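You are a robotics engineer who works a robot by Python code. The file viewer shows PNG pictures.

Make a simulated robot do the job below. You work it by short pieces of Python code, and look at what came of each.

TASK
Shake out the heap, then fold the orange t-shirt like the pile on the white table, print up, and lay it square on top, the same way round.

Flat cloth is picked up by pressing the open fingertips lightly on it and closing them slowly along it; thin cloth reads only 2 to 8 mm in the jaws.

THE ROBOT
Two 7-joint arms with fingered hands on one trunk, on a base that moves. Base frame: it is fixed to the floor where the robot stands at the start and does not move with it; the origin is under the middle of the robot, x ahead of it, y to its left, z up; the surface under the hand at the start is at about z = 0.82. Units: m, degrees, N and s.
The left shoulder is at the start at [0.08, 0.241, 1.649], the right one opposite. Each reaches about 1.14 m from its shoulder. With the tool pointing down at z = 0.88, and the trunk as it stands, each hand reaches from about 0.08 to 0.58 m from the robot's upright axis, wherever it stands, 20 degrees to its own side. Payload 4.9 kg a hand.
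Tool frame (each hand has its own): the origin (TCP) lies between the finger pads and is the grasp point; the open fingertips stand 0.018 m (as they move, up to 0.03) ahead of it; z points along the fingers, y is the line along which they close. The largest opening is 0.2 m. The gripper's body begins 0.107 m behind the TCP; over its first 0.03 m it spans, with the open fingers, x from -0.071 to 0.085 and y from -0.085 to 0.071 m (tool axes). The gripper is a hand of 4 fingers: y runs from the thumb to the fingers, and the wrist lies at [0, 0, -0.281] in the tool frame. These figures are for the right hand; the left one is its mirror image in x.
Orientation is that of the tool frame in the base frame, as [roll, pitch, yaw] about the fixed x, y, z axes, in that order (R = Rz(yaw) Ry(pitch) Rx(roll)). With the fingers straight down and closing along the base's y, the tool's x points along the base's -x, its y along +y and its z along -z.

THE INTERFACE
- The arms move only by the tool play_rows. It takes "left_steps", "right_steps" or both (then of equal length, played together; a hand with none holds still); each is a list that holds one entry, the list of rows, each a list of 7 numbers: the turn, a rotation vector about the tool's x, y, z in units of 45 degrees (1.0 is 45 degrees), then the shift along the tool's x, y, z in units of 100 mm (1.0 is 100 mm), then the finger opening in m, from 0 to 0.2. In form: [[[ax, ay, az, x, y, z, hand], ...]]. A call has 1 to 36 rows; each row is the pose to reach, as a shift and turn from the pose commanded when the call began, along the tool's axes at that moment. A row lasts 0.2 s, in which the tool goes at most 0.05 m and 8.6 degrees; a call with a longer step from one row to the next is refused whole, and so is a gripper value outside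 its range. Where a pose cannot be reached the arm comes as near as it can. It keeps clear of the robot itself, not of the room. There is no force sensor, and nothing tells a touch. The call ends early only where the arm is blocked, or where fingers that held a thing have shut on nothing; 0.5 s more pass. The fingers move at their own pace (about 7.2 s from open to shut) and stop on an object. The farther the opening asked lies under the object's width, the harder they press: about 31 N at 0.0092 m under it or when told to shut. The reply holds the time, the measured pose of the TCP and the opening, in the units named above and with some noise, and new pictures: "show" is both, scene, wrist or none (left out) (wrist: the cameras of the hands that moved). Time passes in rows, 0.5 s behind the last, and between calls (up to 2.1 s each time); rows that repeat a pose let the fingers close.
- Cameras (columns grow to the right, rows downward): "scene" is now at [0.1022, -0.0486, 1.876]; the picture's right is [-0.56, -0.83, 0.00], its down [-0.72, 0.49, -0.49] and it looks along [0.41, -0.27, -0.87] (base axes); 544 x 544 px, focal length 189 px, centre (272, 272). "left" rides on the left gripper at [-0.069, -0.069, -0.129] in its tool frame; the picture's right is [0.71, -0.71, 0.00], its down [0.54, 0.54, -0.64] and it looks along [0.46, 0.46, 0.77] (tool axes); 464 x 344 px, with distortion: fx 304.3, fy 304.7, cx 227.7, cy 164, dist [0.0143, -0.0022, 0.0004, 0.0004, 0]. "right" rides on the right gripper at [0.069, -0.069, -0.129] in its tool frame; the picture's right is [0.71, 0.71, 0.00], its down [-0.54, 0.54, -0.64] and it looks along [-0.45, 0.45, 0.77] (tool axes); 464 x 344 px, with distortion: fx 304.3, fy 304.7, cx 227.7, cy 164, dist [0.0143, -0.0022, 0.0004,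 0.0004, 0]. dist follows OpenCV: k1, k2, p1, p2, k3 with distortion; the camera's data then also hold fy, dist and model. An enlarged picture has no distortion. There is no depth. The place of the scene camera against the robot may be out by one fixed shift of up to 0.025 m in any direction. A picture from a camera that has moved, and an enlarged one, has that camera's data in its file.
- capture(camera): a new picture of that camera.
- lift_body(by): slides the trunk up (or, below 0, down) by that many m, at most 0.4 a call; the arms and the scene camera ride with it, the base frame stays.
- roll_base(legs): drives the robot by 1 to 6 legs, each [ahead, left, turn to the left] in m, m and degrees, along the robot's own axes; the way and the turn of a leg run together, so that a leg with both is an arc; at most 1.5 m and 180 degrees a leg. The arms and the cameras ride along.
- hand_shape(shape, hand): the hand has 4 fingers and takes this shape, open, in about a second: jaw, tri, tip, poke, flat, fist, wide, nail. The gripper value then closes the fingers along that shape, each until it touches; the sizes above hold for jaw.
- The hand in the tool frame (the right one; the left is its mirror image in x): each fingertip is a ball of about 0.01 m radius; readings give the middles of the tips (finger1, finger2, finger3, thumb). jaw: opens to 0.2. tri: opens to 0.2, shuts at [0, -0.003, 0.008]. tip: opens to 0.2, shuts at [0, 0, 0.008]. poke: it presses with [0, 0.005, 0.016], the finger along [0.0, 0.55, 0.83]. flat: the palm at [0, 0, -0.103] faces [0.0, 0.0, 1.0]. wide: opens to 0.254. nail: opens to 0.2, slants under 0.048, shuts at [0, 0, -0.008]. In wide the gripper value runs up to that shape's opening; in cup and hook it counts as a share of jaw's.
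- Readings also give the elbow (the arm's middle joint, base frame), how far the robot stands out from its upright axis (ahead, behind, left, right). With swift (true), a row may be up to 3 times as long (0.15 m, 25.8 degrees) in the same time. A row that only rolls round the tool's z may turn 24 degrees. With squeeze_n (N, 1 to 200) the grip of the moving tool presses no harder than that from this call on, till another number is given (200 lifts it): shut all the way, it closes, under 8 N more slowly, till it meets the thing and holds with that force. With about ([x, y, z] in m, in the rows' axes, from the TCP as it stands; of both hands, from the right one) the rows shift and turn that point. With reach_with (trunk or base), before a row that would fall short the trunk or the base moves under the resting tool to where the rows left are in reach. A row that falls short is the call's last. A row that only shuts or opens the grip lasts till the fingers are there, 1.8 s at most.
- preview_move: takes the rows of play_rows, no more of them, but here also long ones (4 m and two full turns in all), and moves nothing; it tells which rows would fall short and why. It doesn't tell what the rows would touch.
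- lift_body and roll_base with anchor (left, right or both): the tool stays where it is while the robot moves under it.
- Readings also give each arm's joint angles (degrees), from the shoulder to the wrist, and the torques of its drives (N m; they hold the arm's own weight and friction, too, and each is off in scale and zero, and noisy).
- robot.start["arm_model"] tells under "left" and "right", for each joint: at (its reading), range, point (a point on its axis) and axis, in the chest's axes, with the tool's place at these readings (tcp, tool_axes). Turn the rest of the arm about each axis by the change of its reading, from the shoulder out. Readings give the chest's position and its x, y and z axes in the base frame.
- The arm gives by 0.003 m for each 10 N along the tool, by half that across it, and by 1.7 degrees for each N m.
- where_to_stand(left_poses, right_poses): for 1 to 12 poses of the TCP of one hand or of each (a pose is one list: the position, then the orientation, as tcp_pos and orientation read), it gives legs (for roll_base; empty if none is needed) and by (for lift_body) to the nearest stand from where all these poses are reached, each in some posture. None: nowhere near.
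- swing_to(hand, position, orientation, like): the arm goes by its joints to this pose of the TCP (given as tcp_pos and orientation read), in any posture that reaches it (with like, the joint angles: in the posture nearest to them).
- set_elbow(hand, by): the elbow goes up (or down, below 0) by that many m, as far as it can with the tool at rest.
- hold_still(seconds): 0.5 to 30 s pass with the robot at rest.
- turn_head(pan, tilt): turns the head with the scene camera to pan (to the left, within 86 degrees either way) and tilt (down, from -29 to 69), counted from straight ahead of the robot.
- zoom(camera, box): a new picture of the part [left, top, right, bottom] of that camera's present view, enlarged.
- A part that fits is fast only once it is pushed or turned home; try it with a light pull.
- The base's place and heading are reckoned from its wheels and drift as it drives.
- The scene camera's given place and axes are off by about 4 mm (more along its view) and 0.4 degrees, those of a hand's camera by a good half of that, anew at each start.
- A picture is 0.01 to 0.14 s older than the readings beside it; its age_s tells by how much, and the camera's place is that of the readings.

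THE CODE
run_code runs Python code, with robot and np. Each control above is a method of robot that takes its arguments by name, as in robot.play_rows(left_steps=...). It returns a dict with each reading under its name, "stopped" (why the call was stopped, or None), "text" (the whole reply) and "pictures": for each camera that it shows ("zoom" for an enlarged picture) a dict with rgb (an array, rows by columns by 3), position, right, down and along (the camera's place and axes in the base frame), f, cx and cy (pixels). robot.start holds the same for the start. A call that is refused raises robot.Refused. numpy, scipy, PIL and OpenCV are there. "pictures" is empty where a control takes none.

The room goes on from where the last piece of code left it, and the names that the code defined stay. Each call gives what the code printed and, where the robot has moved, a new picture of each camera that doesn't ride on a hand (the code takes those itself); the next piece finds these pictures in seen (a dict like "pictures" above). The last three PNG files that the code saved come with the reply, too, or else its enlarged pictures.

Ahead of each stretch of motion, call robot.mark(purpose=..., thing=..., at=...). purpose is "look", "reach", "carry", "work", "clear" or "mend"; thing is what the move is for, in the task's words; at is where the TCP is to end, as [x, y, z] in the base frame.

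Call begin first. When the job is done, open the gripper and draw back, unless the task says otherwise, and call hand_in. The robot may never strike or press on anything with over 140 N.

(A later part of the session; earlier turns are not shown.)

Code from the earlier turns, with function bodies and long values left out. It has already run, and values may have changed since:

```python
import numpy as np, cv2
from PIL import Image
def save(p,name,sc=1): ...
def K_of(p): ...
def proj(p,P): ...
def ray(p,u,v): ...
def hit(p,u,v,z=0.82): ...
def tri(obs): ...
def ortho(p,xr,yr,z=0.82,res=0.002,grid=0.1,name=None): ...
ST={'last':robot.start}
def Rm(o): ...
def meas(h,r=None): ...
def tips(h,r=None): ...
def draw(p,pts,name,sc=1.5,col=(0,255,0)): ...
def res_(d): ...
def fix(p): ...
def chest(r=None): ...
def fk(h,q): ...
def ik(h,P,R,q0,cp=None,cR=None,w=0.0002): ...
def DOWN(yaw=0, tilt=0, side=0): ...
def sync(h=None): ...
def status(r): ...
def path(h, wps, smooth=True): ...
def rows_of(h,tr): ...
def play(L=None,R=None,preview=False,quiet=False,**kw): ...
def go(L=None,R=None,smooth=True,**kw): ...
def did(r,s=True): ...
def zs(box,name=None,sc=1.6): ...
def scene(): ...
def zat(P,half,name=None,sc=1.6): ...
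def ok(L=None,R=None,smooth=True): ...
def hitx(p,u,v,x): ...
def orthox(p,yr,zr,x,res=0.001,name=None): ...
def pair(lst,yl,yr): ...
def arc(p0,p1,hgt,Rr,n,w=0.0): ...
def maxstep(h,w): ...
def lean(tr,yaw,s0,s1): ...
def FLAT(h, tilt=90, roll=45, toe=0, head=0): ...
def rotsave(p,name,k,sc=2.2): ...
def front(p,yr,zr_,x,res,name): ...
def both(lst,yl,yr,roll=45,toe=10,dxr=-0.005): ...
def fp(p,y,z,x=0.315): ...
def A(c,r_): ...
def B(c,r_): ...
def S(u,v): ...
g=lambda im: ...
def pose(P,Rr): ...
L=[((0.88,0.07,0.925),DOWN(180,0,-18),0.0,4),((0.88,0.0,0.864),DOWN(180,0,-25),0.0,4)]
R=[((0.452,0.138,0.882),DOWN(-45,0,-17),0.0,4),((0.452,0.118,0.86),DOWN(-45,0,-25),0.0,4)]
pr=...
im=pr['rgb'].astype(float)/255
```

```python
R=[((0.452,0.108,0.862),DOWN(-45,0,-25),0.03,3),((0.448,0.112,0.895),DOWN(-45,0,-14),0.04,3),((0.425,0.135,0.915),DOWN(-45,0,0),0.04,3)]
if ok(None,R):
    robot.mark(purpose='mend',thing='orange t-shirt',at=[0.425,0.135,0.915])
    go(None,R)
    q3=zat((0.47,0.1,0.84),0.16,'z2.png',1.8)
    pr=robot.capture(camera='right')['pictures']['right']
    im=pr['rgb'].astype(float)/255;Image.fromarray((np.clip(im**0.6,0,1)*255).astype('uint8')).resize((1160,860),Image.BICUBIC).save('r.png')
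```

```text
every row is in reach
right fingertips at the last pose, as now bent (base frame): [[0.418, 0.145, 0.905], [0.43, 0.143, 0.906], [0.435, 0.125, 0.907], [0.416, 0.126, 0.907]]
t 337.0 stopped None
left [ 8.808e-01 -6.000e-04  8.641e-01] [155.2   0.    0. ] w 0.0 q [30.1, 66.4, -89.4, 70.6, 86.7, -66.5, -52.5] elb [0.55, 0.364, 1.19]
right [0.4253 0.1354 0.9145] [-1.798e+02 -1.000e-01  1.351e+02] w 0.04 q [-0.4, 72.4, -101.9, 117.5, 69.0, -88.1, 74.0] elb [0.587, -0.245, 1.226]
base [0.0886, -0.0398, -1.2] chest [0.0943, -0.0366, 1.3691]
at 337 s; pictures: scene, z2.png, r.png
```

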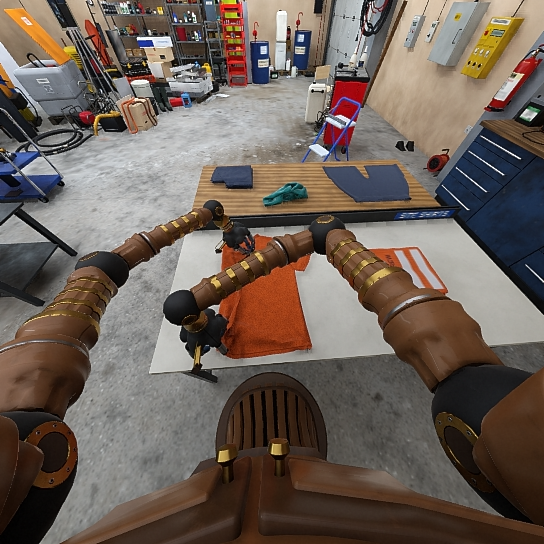

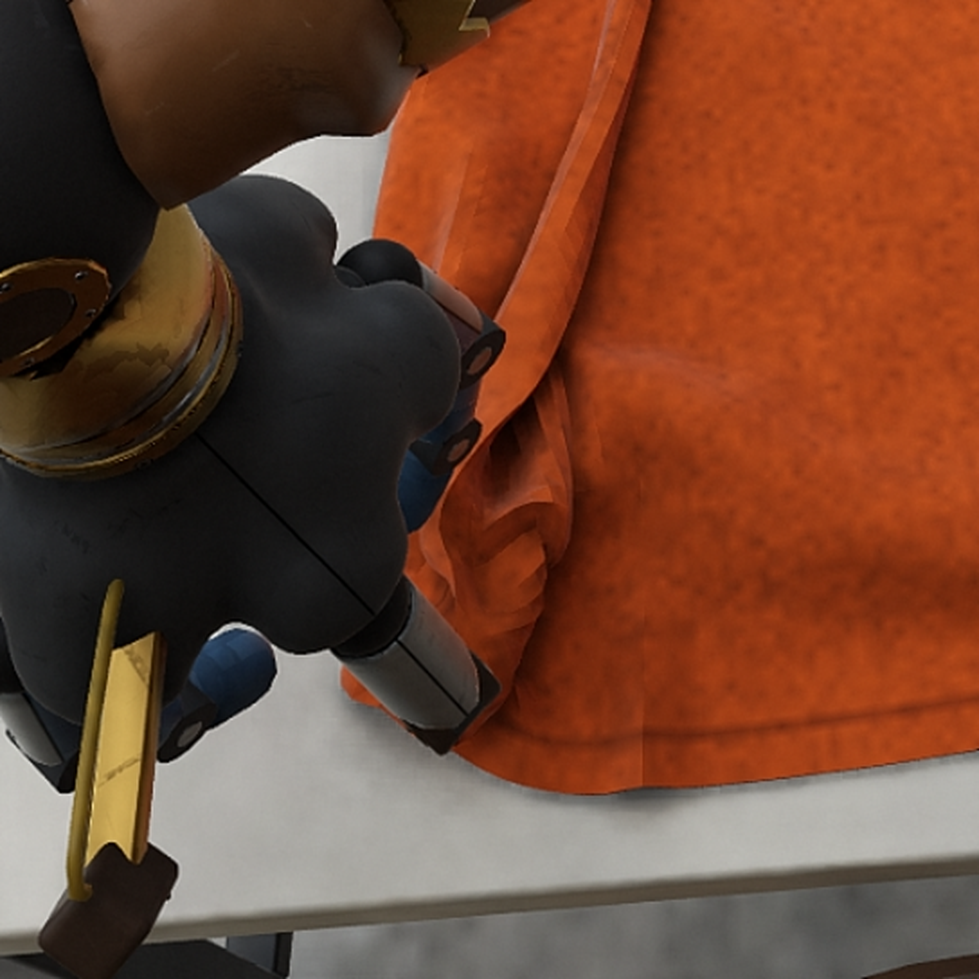

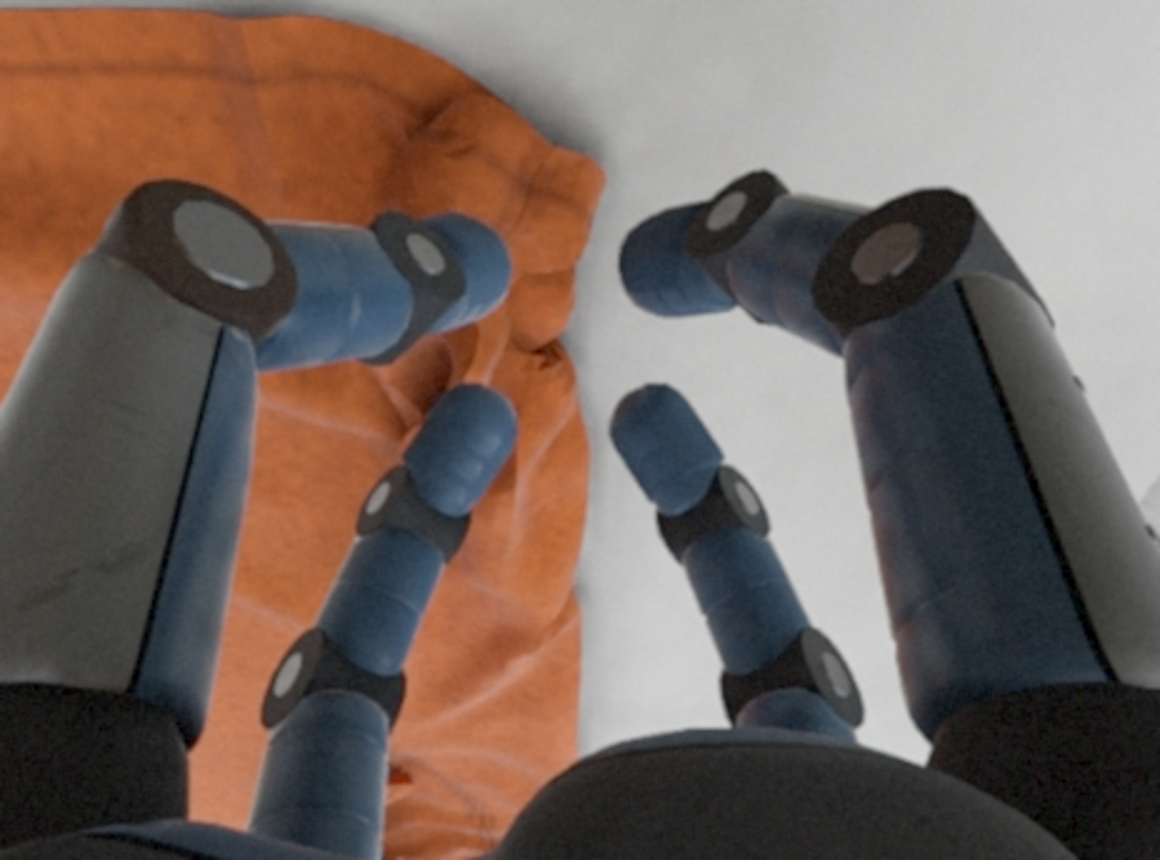

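```python
print(tri([(q3,345/1.8,692/1.8),(pr,598/2.5,165/2.5)]))
a=ortho(pr,(0.34,0.6),(0.0,0.24),z=0.832,res=0.0004,grid=0.02);a=(np.clip((a/255.)**0.65,0,1)*255).astype('uint8')
b=ortho(q3,(0.34,0.6),(0.0,0.24),z=0.832,res=0.0004,grid=0.02)
Image.fromarray(np.hstack([a,b])).save('o.png')
```

```text
(array([0.41063292, 0.14276153, 0.83702129]), [np.float64(0.0007001929307385675), np.float64(0.0007001929307384956)])
at 337 s; pictures: o.png
```

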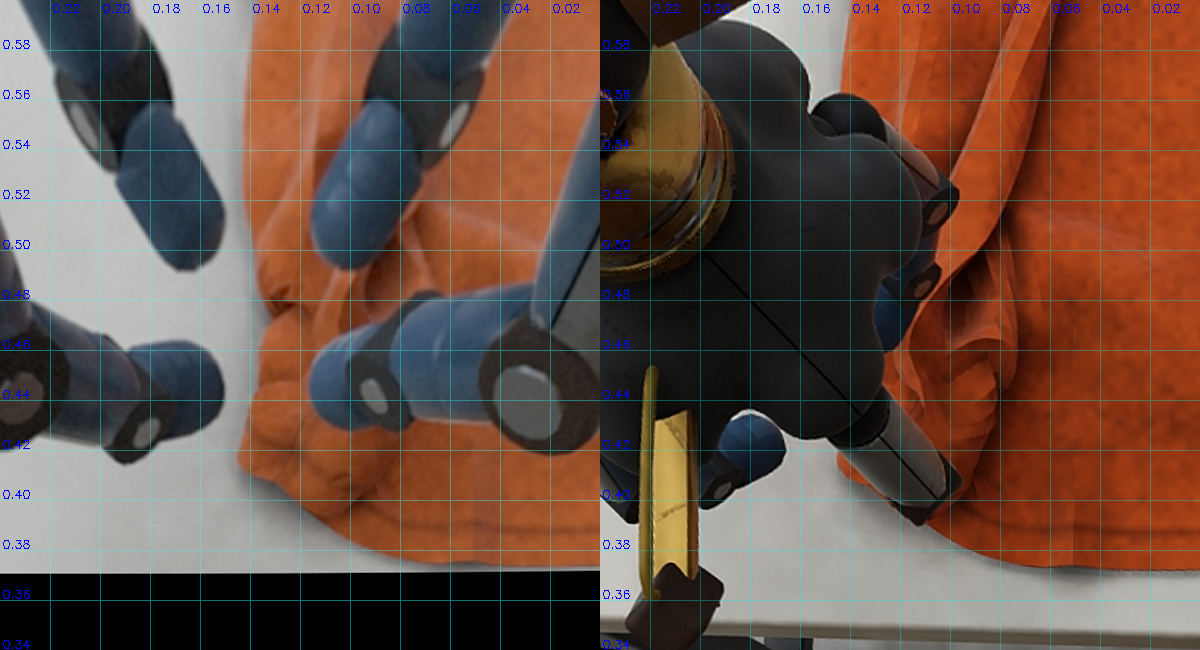

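```python
R=[((0.412,0.144,0.866),DOWN(-45,0),0.04,3),((0.412,0.142,0.843),None,0.04,2),(None,None,0.0,3),((0.40,0.16,0.875),None,0.0,3),((0.383,0.178,0.885),None,0.0,3)]
if ok(None,R):
    robot.mark(purpose='mend',thing='orange t-shirt',at=[0.383,0.178,0.885])
    go(None,R)
    q3=zat((0.47,0.1,0.84),0.2,'z2.png',1.8)
    pr=robot.capture(camera='right')['pictures']['right']
    im=pr['rgb'].astype(float)/255;Image.fromarray((np.clip(im**0.6,0,1)*255).astype('uint8')).resize((1160,860),Image.BICUBIC).save('r.png')
```

```text
every row is in reach
right fingertips at the last pose, as now bent (base frame): [[0.361, 0.199, 0.877], [0.404, 0.199, 0.877], [0.404, 0.157, 0.877], [0.362, 0.157, 0.877]]
t 342.5 stopped None
left [ 8.807e-01 -6.000e-04  8.642e-01] [155.2   0.    0. ] w 0.0 q [30.0, 66.4, -89.4, 70.5, 86.7, -66.5, -52.5] elb [0.55, 0.364, 1.191]
right [0.383  0.1784 0.8845] [-1.797e+02 -1.000e-01  1.352e+02] w 0.0 q [-8.1, 69.1, -102.2, 112.9, 66.0, -87.6, 77.6] elb [0.57, -0.189, 1.202]
base [0.0886, -0.0398, -1.2] chest [0.094, -0.0362, 1.3696]
at 343 s; pictures: scene, z2.png, r.png
```

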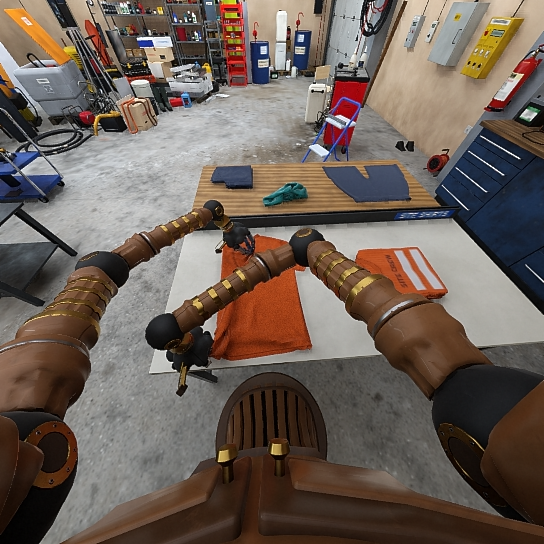

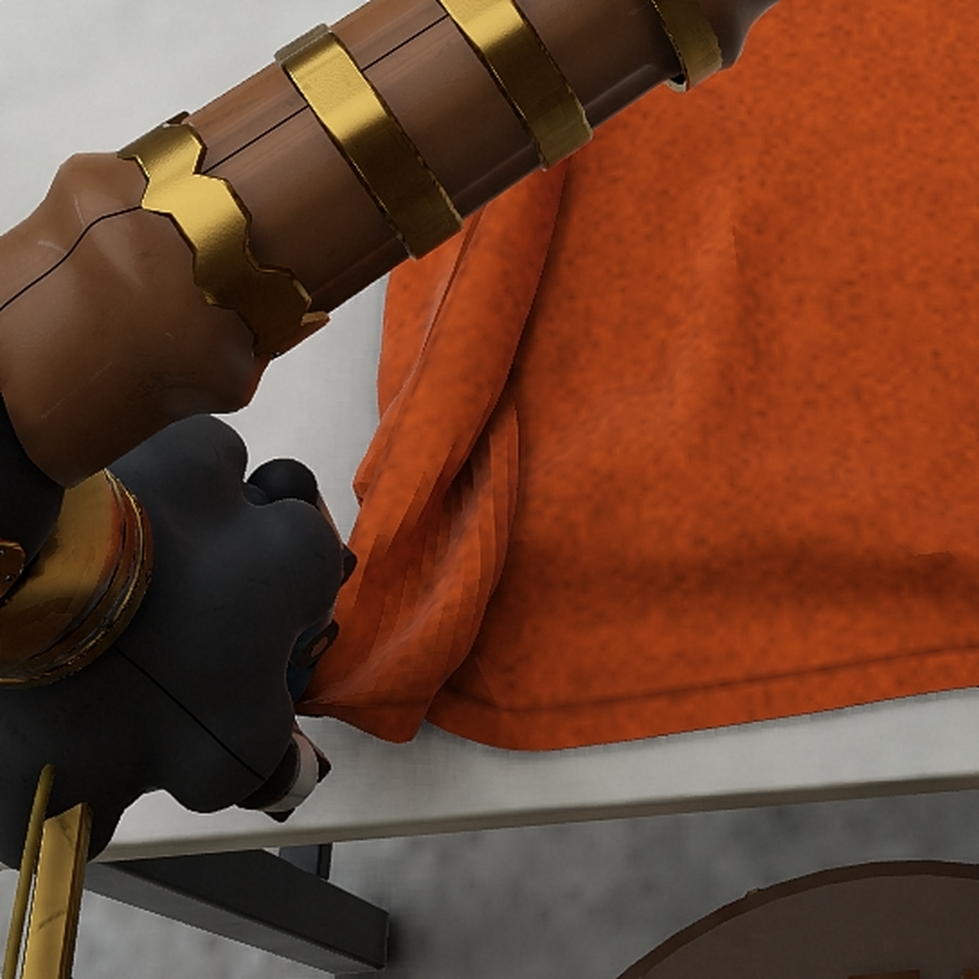

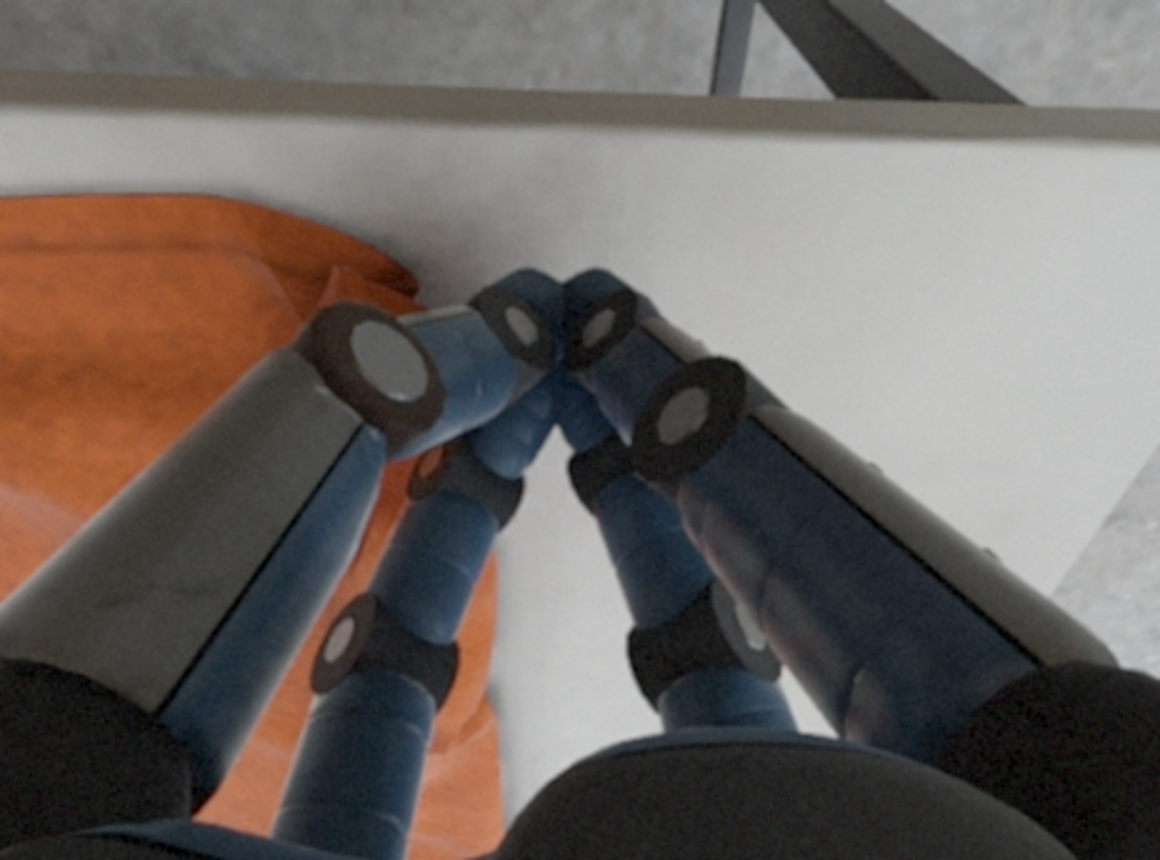

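```python
R=[((0.384,0.172,0.912),DOWN(-45,0,-3),0.0,2),((0.382,0.142,0.925),DOWN(-45,0,-9),0.0,2),((0.38,0.102,0.905),DOWN(-45,0,-17),0.0,3),((0.378,0.082,0.862),DOWN(-45,0,-25),0.0,3)]
if ok(None,R):
    robot.mark(purpose='work',thing='orange t-shirt',at=[0.378,0.082,0.862])
    go(None,R)
    q3=zat((0.5,0.06,0.84),0.22,'z2.png',1.8)
    pr=robot.capture(camera='right')['pictures']['right']
    im=pr['rgb'].astype(float)/255;Image.fromarray((np.clip(im**0.6,0,1)*255).astype('uint8')).resize((1160,860),Image.BICUBIC).save('r.png')
    q=zat((0.68,0.0,0.83),0.48)
    ortho(q,(0.28,1.12),(-0.48,0.42),z=0.828,res=0.001,grid=0.05,name='o.png')
```

```text
every row is in reach
right fingertips at the last pose, as now bent (base frame): [[0.372, 0.082, 0.848], [0.384, 0.081, 0.85], [0.388, 0.069, 0.856], [0.371, 0.072, 0.854]]
t 347.6 stopped None
left [ 0.8807 -0.001   0.8642] [155.2   0.    0. ] w 0.0 q [30.0, 66.4, -89.4, 70.5, 86.7, -66.5, -52.5] elb [0.55, 0.364, 1.191]
right [0.3781 0.0817 0.8611] [-161.5   17.2  137.8] w 0.0 q [-13.5, 73.1, -109.7, 106.5, 81.7, -97.6, 78.9] elb [0.569, -0.151, 1.226]
base [0.0886, -0.0398, -1.2] chest [0.094, -0.0364, 1.3693]
at 348 s; pictures: scene, z2.png, r.png, o.png
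```

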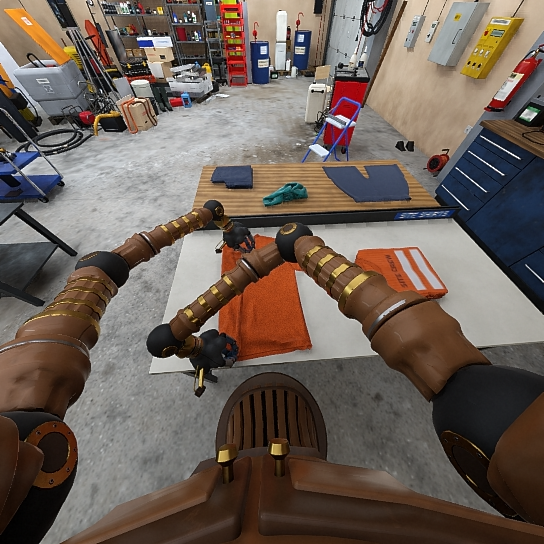

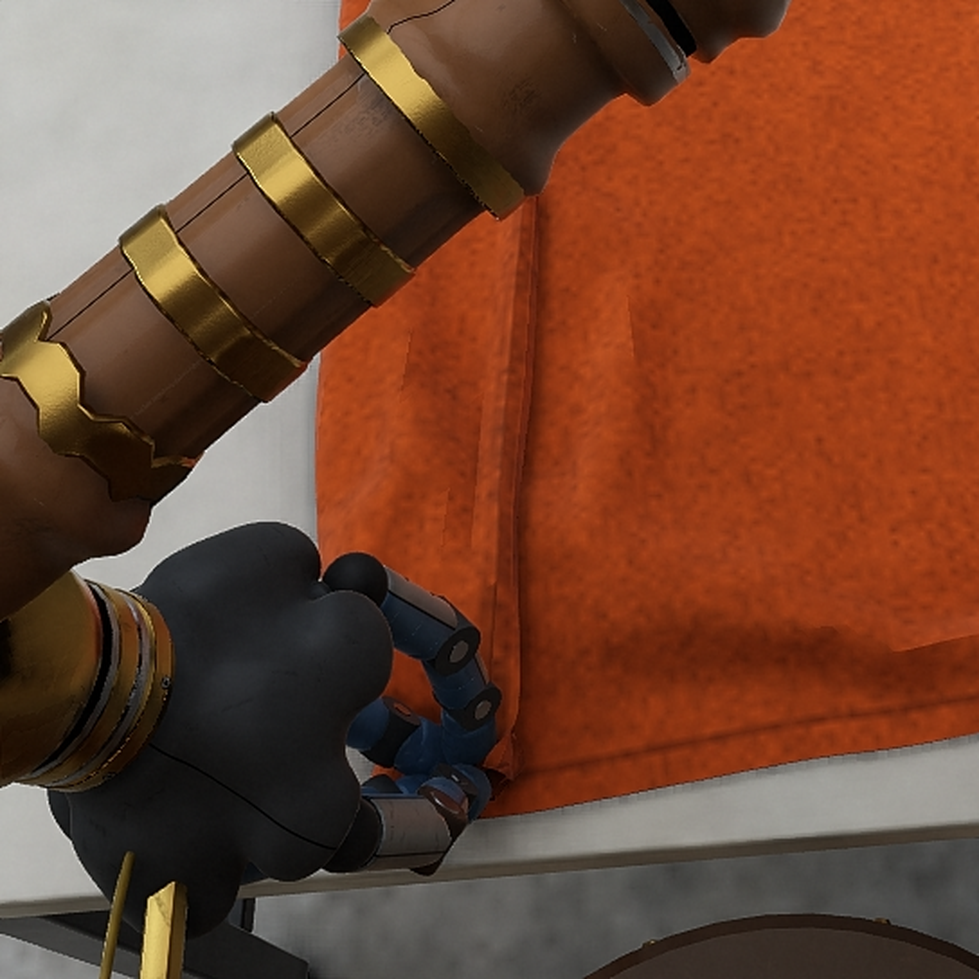

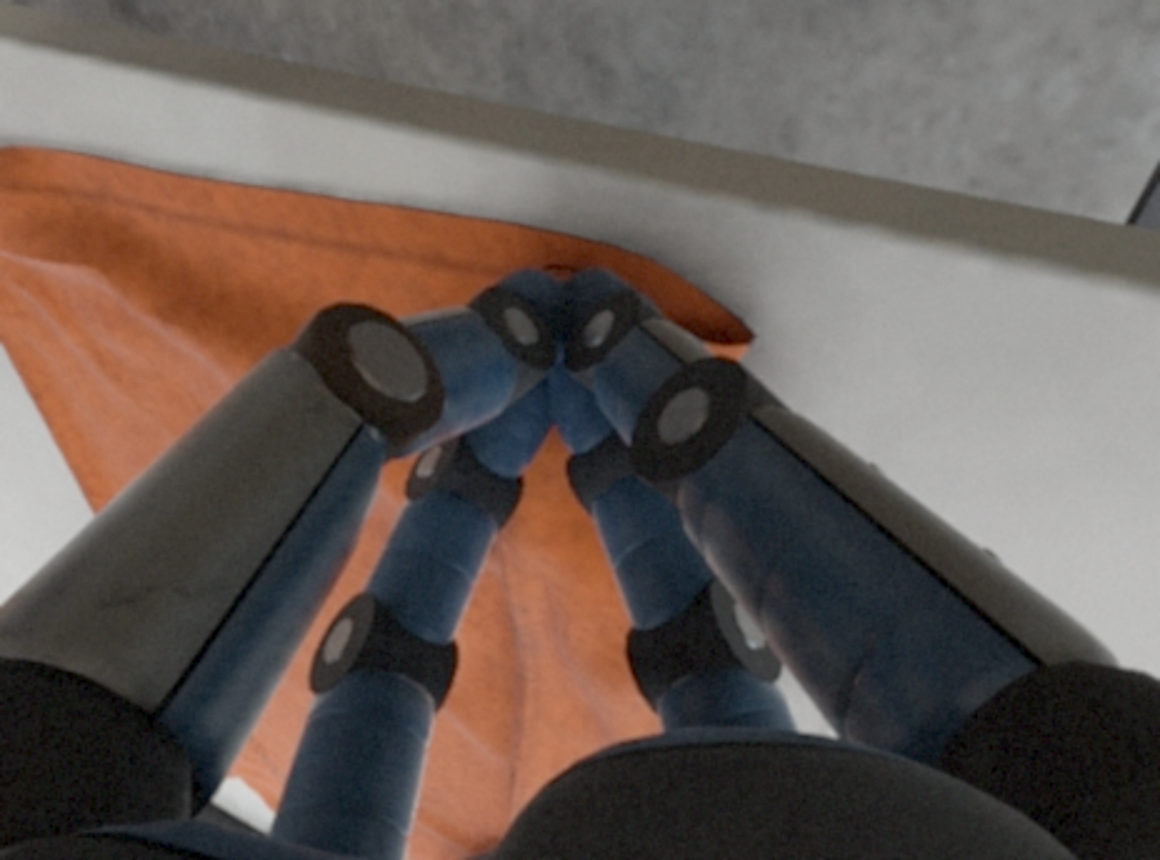

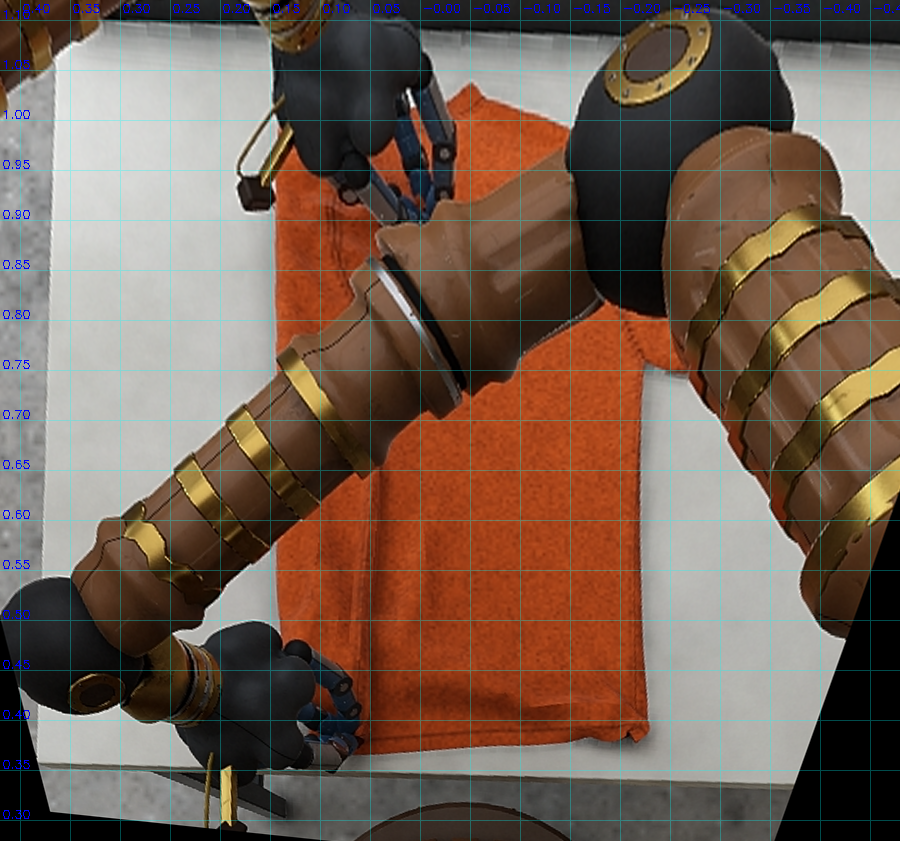

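```python
status(ST['last'])
L=[((0.88,-0.006,0.864),None,0.03,3),((0.88,0.0,0.90),DOWN(180,0,-16),0.04,3),((0.80,0.07,0.96),DOWN(180,0,0),0.04,4),((0.60,0.16,0.98),DOWN(200,0,0),0.04,7)]
R=[((0.378,0.076,0.862),None,0.03,3),((0.382,0.08,0.90),DOWN(-45,0,-16),0.04,3),((0.49,-0.04,0.96),DOWN(-30,0,0),0.04,5),((0.68,-0.30,0.97),DOWN(0,0,0),0.04,9)]
print(maxstep('left',L),maxstep('right',R))
if ok(L,R) and max(maxstep('left',L),maxstep('right',R))<0.0499:
    robot.mark(purpose='reach',thing='orange t-shirt',at=[0.68,-0.30,0.97])
    go(L,R)
    q=zat((0.68,0.0,0.83),0.48,'z.png',1.8)
    ortho(q,(0.28,1.12),(-0.48,0.42),z=0.828,res=0.001,grid=0.05,name='o.png')
```

```text
t 347.6 stopped None
left [ 0.8807 -0.001   0.8642] [155.2   0.    0. ] w 0.0 q [30.0, 66.4, -89.4, 70.5, 86.7, -66.5, -52.5] elb [0.55, 0.364, 1.191]
right [0.3781 0.0817 0.8611] [-161.5   17.2  137.8] w 0.0 q [-13.5, 73.1, -109.7, 106.5, 81.7, -97.6, 78.9] elb [0.569, -0.151, 1.226]
base [0.0886, -0.0398, -1.2] chest [0.094, -0.0364, 1.3693]
0.03775916712692969 0.04366742796267896
every row is in reach
left fingertips at the last pose, as now bent (base frame): [[0.59, 0.156, 0.97], [0.606, 0.147, 0.971], [0.615, 0.163, 0.97], [0.597, 0.167, 0.971]]
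right fingertips at the last pose, as now bent (base frame): [[0.672, -0.3, 0.957], [0.682, -0.293, 0.958], [0.694, -0.299, 0.959], [0.68, -0.309, 0.958]]
t 352.7 stopped None
left [0.6007 0.159  0.9799] [-179.8    0.2   20.1] w 0.0389 q [57.5, 80.8, -101.2, 129.9, 75.7, -87.5, 4.7] elb [0.449, 0.545, 1.291]
right [ 0.6793 -0.2997  0.9688] [179.9  -0.2 179.8] w 0.0406 q [54.0, 93.2, -108.4, 116.2, 84.7, -71.9, -28.3] elb [0.452, -0.625, 1.383]
base [0.0886, -0.0398, -1.2] chest [0.0932, -0.0387, 1.3707]
at 353 s; pictures: scene, z.png, o.png
```

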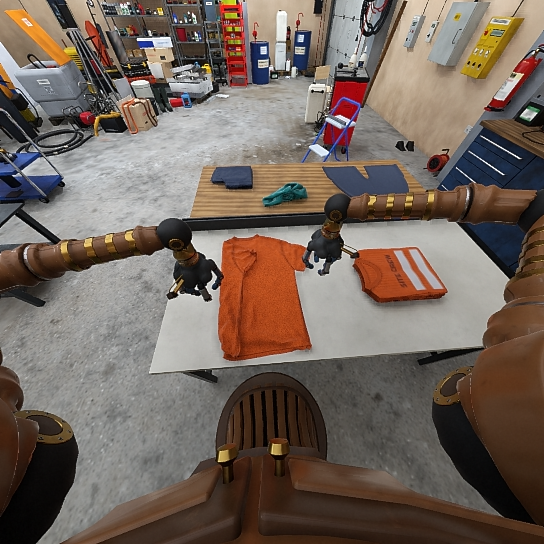

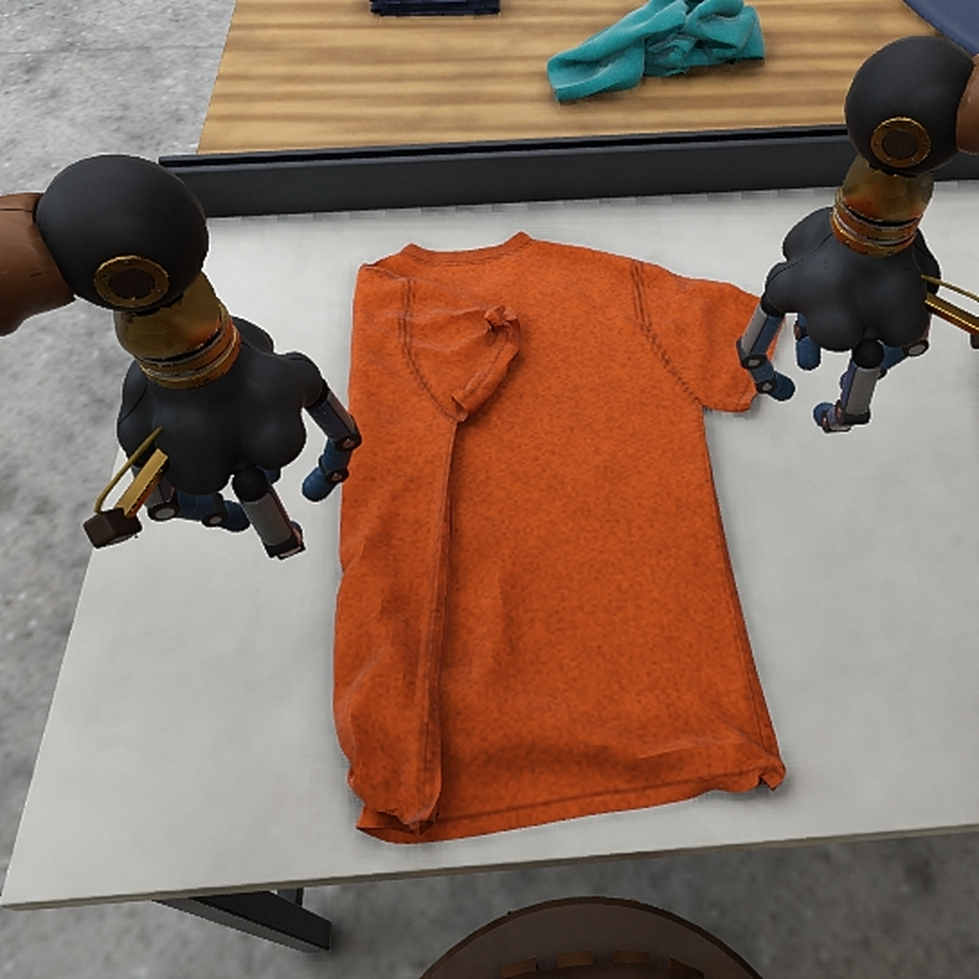

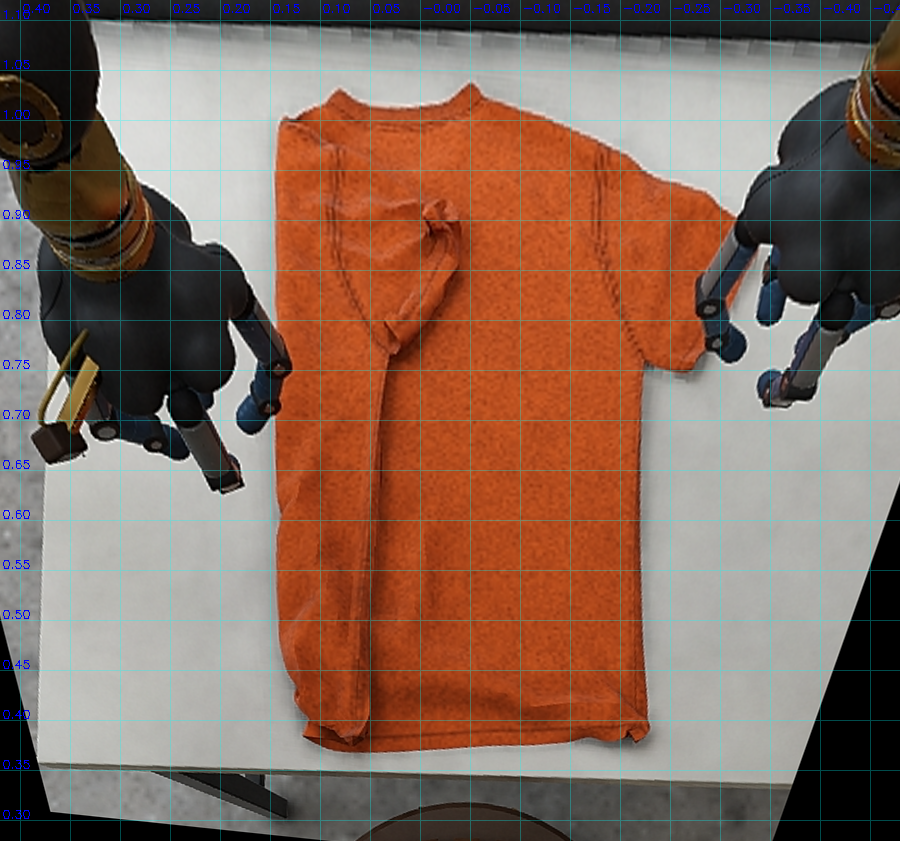

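```python
q2=zat((0.87,0.02,0.83),0.15,'z.png',1.7)
q3=zat((0.41,-0.2,0.83),0.09,'z2.png',1.4)
pl=robot.capture(camera='left')['pictures']['left'];pr=robot.capture(camera='right')['pictures']['right']
a=ortho(pr,(0.7,1.02),(-0.42,-0.1),z=0.825,res=0.0005,grid=0.025);a=(np.clip((a/255.)**0.65,0,1)*255).astype('uint8')
b=ortho(q3,(0.33,0.5),(-0.28,-0.12),z=0.828,res=0.17/640,grid=0.02)
Image.fromarray(np.hstack([a[:640],b[:640]])).save('o.png')
```

```text
at 353 s; pictures: z.png, z2.png, o.png
```

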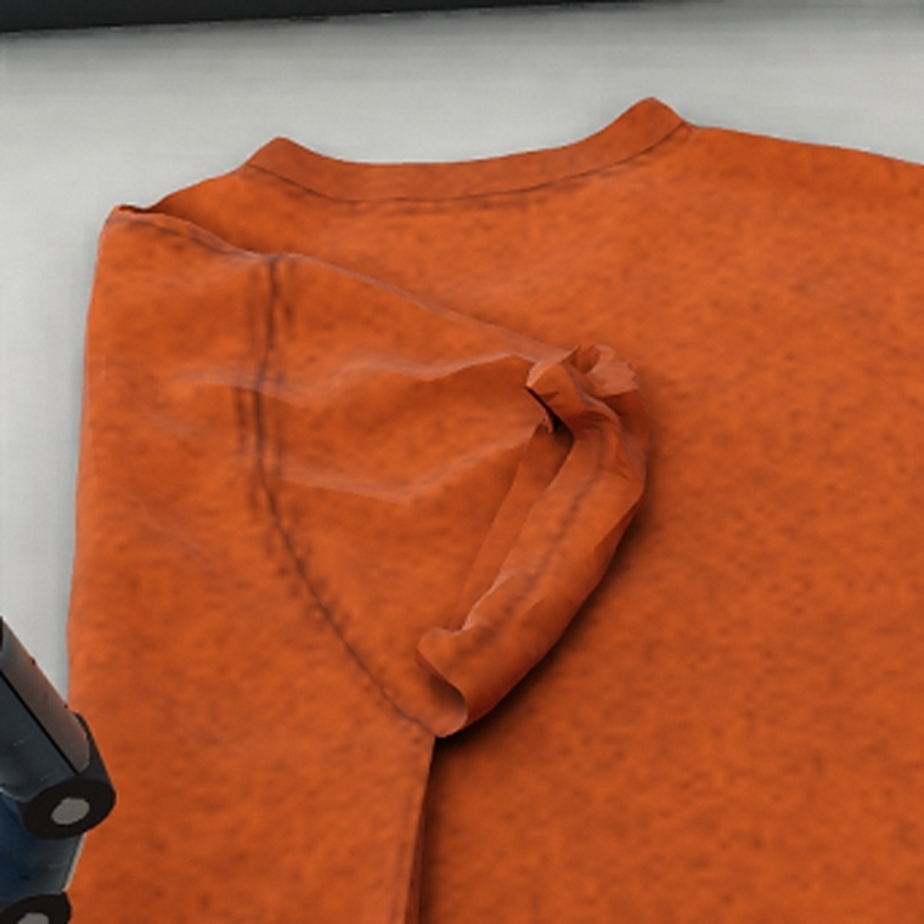

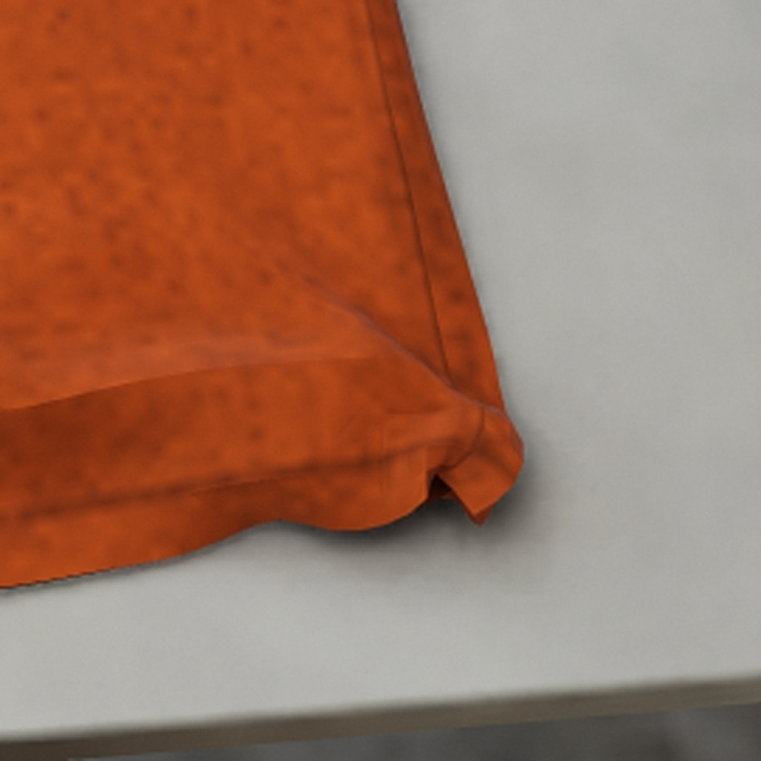

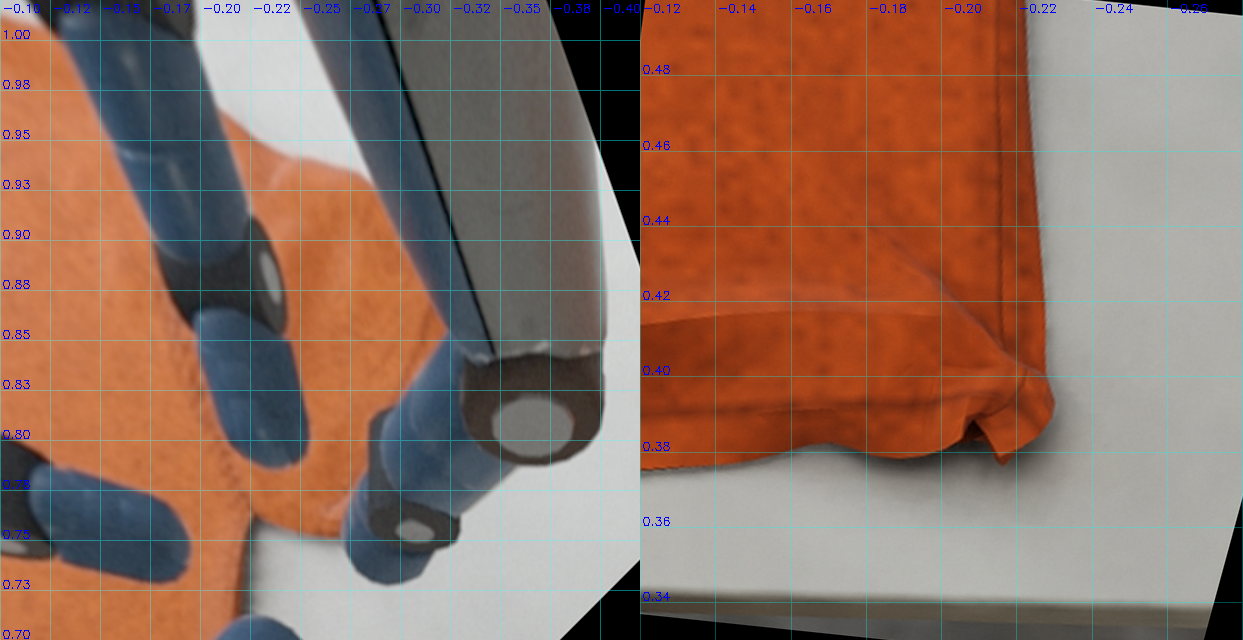

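```python
L=[((0.80,0.10,0.91),DOWN(202,0),0.055,6),((0.856,0.058,0.857),None,0.055,4),((0.835,0.005,0.854),None,0.055,3),((0.803,-0.065,0.853),None,0.055,4),((0.76,-0.075,0.90),None,0.04,3),((0.60,-0.03,0.95),DOWN(200,0),0.04,5)]
R=[((0.80,-0.325,0.93),DOWN(0,0),0.04,6),((0.85,-0.32,0.905),None,0.04,4)]
print(maxstep('left',L),maxstep('right',R))
if ok(L,R) and max(maxstep('left',L),maxstep('right',R))<0.0499:
    robot.mark(purpose='work',thing='orange t-shirt',at=[0.803,-0.065,0.853])
    go(L,R)
    q=zat((0.68,0.0,0.83),0.48,'z.png',1.8)
    pl=robot.capture(camera='left')['pictures']['left'];pr=robot.capture(camera='right')['pictures']['right']
    Image.fromarray(np.hstack([pl['rgb'],pr['rgb']])).resize((1392,516)).save('l.png')
    ortho(q,(0.28,1.12),(-0.48,0.42),z=0.828,res=0.001,grid=0.05,name='o.png')
```

```text
0.04575305526325259 0.025741437854609996
every row is in reach
left fingertips at the last pose, as now bent (base frame): [[0.572, -0.041, 0.942], [0.611, -0.059, 0.942], [0.628, -0.021, 0.942], [0.59, -0.003, 0.941]]
right fingertips at the last pose, as now bent (base frame): [[0.819, -0.32, 0.896], [0.849, -0.29, 0.896], [0.879, -0.32, 0.896], [0.849, -0.35, 0.896]]
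t 358.2 stopped None
left [ 0.5998 -0.0313  0.9506] [179.7  -0.3  20.2] w 0.0391 q [31.2, 76.3, -99.9, 120.7, 72.5, -88.5, 22.1] elb [0.566, 0.384, 1.255]
right [ 0.8487 -0.32    0.904 ] [179.8  -0.2 179.8] w 0.0406 q [40.6, 85.5, -108.0, 81.6, 88.1, -71.4, -48.7] elb [0.522, -0.546, 1.32]
base [0.0885, -0.0398, -1.2] chest [0.0937, -0.039, 1.368]
at 358 s; pictures: scene, z.png, l.png, o.png
```

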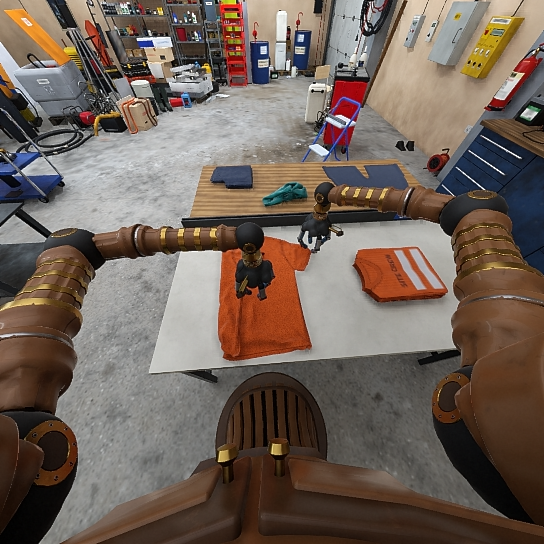

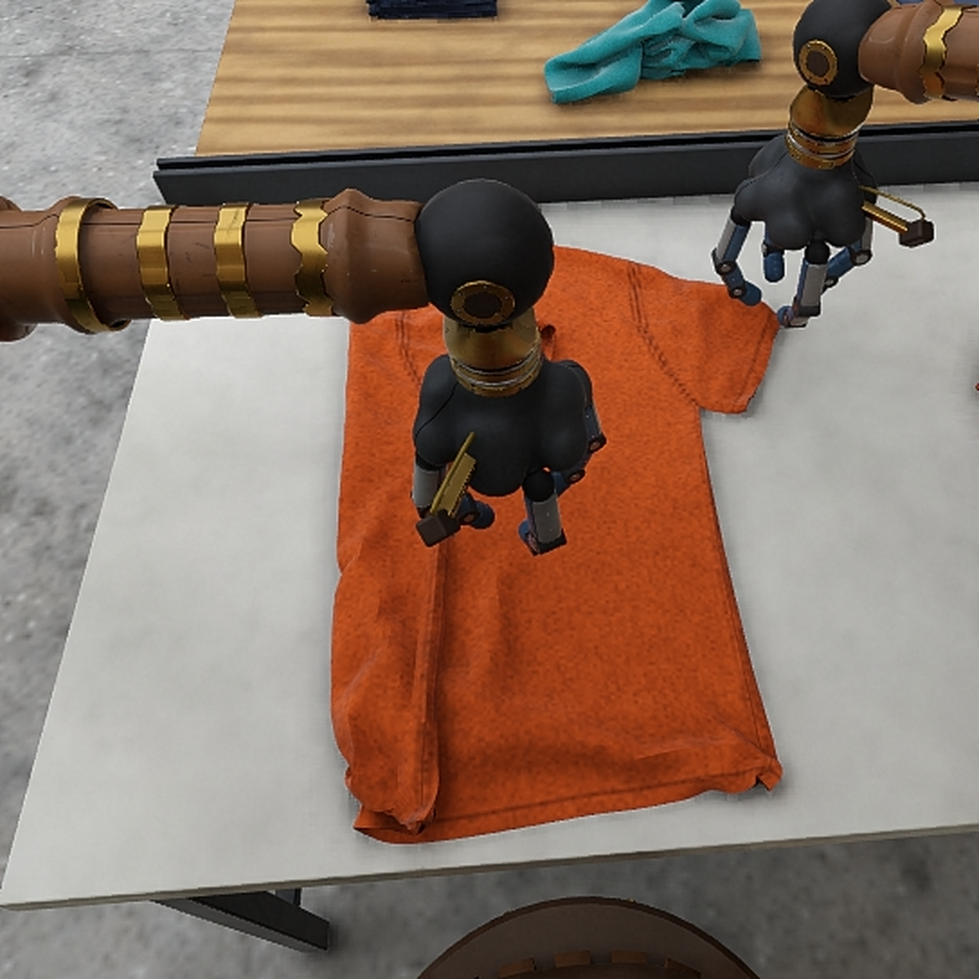

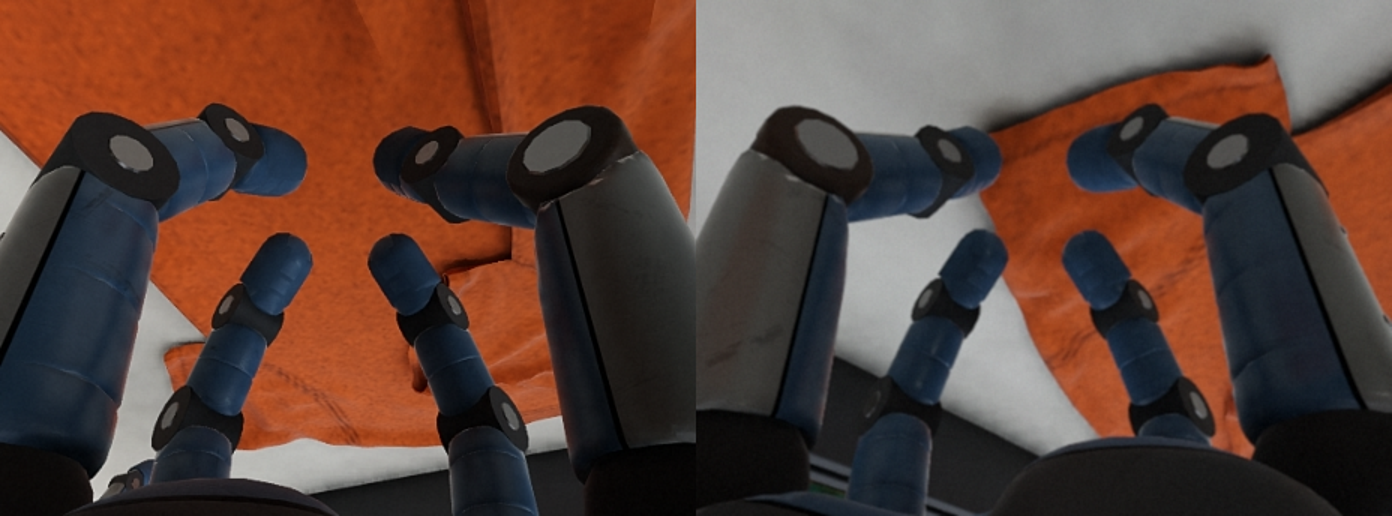

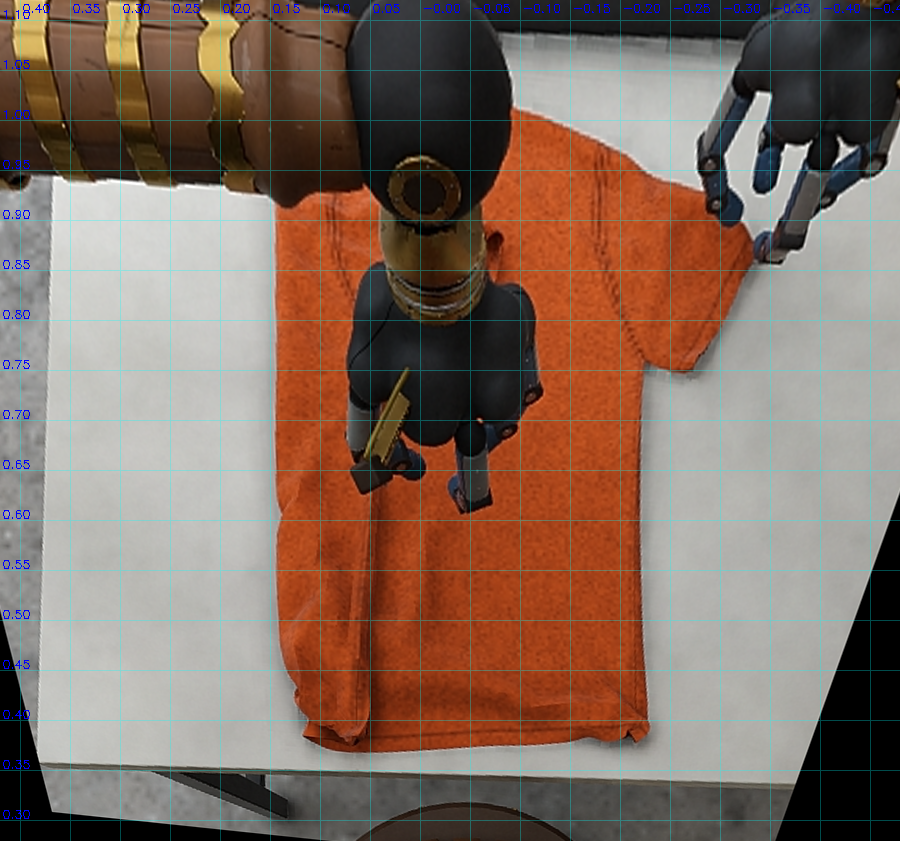

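```python
L=[((0.47,-0.14,0.92),DOWN(200,0),0.04,5),((0.392,-0.215,0.868),None,0.04,4),((0.39,-0.216,0.841),None,0.04,2),(None,None,0.0,3)]
R=[((0.86,-0.318,0.868),None,0.04,9),((0.862,-0.318,0.841),None,0.04,2),(None,None,0.0,3)]
L2=[((0.386,-0.203,0.875),DOWN(200,0,-4),0.0,3),((0.382,-0.16,0.902),DOWN(200,0,-13),0.0,4),((0.38,-0.122,0.888),DOWN(200,0,-23),0.0,4),((0.38,-0.108,0.862),DOWN(200,0,-30),0.0,4)]
R2=[((0.865,-0.29,0.90),DOWN(0,0,-4),0.0,3),((0.868,-0.18,0.968),DOWN(0,0,-13),0.0,4),((0.868,-0.06,0.935),DOWN(0,0,-23),0.0,4),((0.868,0.005,0.872),DOWN(0,0,-30),0.0,4)]
print(maxstep('left',L+L2),maxstep('right',R+R2))
print(ok(L+L2,R+R2))
```

```text
0.0373653475284209 0.036349172898880226
every row is in reach
left fingertips at the last pose, as now bent (base frame): [[0.353, -0.122, 0.86], [0.39, -0.137, 0.869], [0.408, -0.104, 0.85], [0.37, -0.089, 0.841]]
right fingertips at the last pose, as now bent (base frame): [[0.838, 0.001, 0.864], [0.868, 0.027, 0.849], [0.898, 0.001, 0.864], [0.868, -0.025, 0.879]]
True
at 358 s; pictures: scene
```

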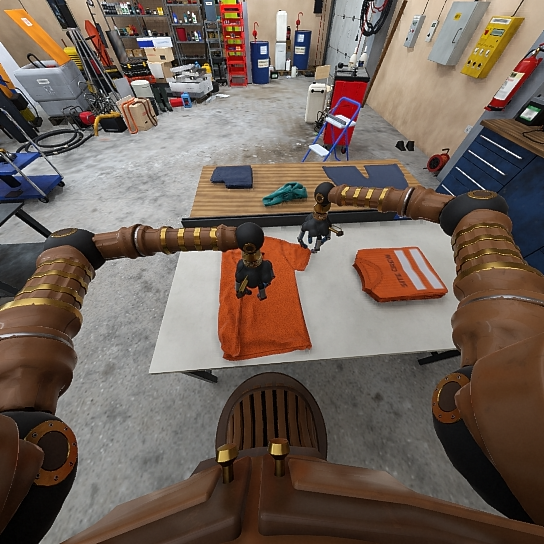

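```python
robot.mark(purpose='reach',thing='orange t-shirt',at=[0.862,-0.318,0.841])
go(L+L2[:1],R+R2[:1])
q=zat((0.68,-0.1,0.83),0.45,'z.png',1.8)
pl=robot.capture(camera='left')['pictures']['left'];pr=robot.capture(camera='right')['pictures']['right']
Image.fromarray(np.hstack([pl['rgb'],pr['rgb']])).resize((1392,516)).save('l.png')
```

```text
t 364.3 stopped None
left [ 0.3867 -0.2044  0.875 ] [176.4   1.4  20.1] w 0.0005 q [4.6, 63.5, -105.0, 122.4, 57.7, -89.3, 51.8] elb [0.569, 0.186, 1.16]
right [ 0.864  -0.2901  0.8996] [-1.761e+02 -1.000e-01  1.798e+02] w 0.0 q [34.4, 86.2, -109.7, 78.1, 87.1, -72.6, -45.4] elb [0.549, -0.507, 1.325]
base [0.0885, -0.0398, -1.2] chest [0.0939, -0.0396, 1.3687]
at 365 s; pictures: scene, z.png, l.png
```

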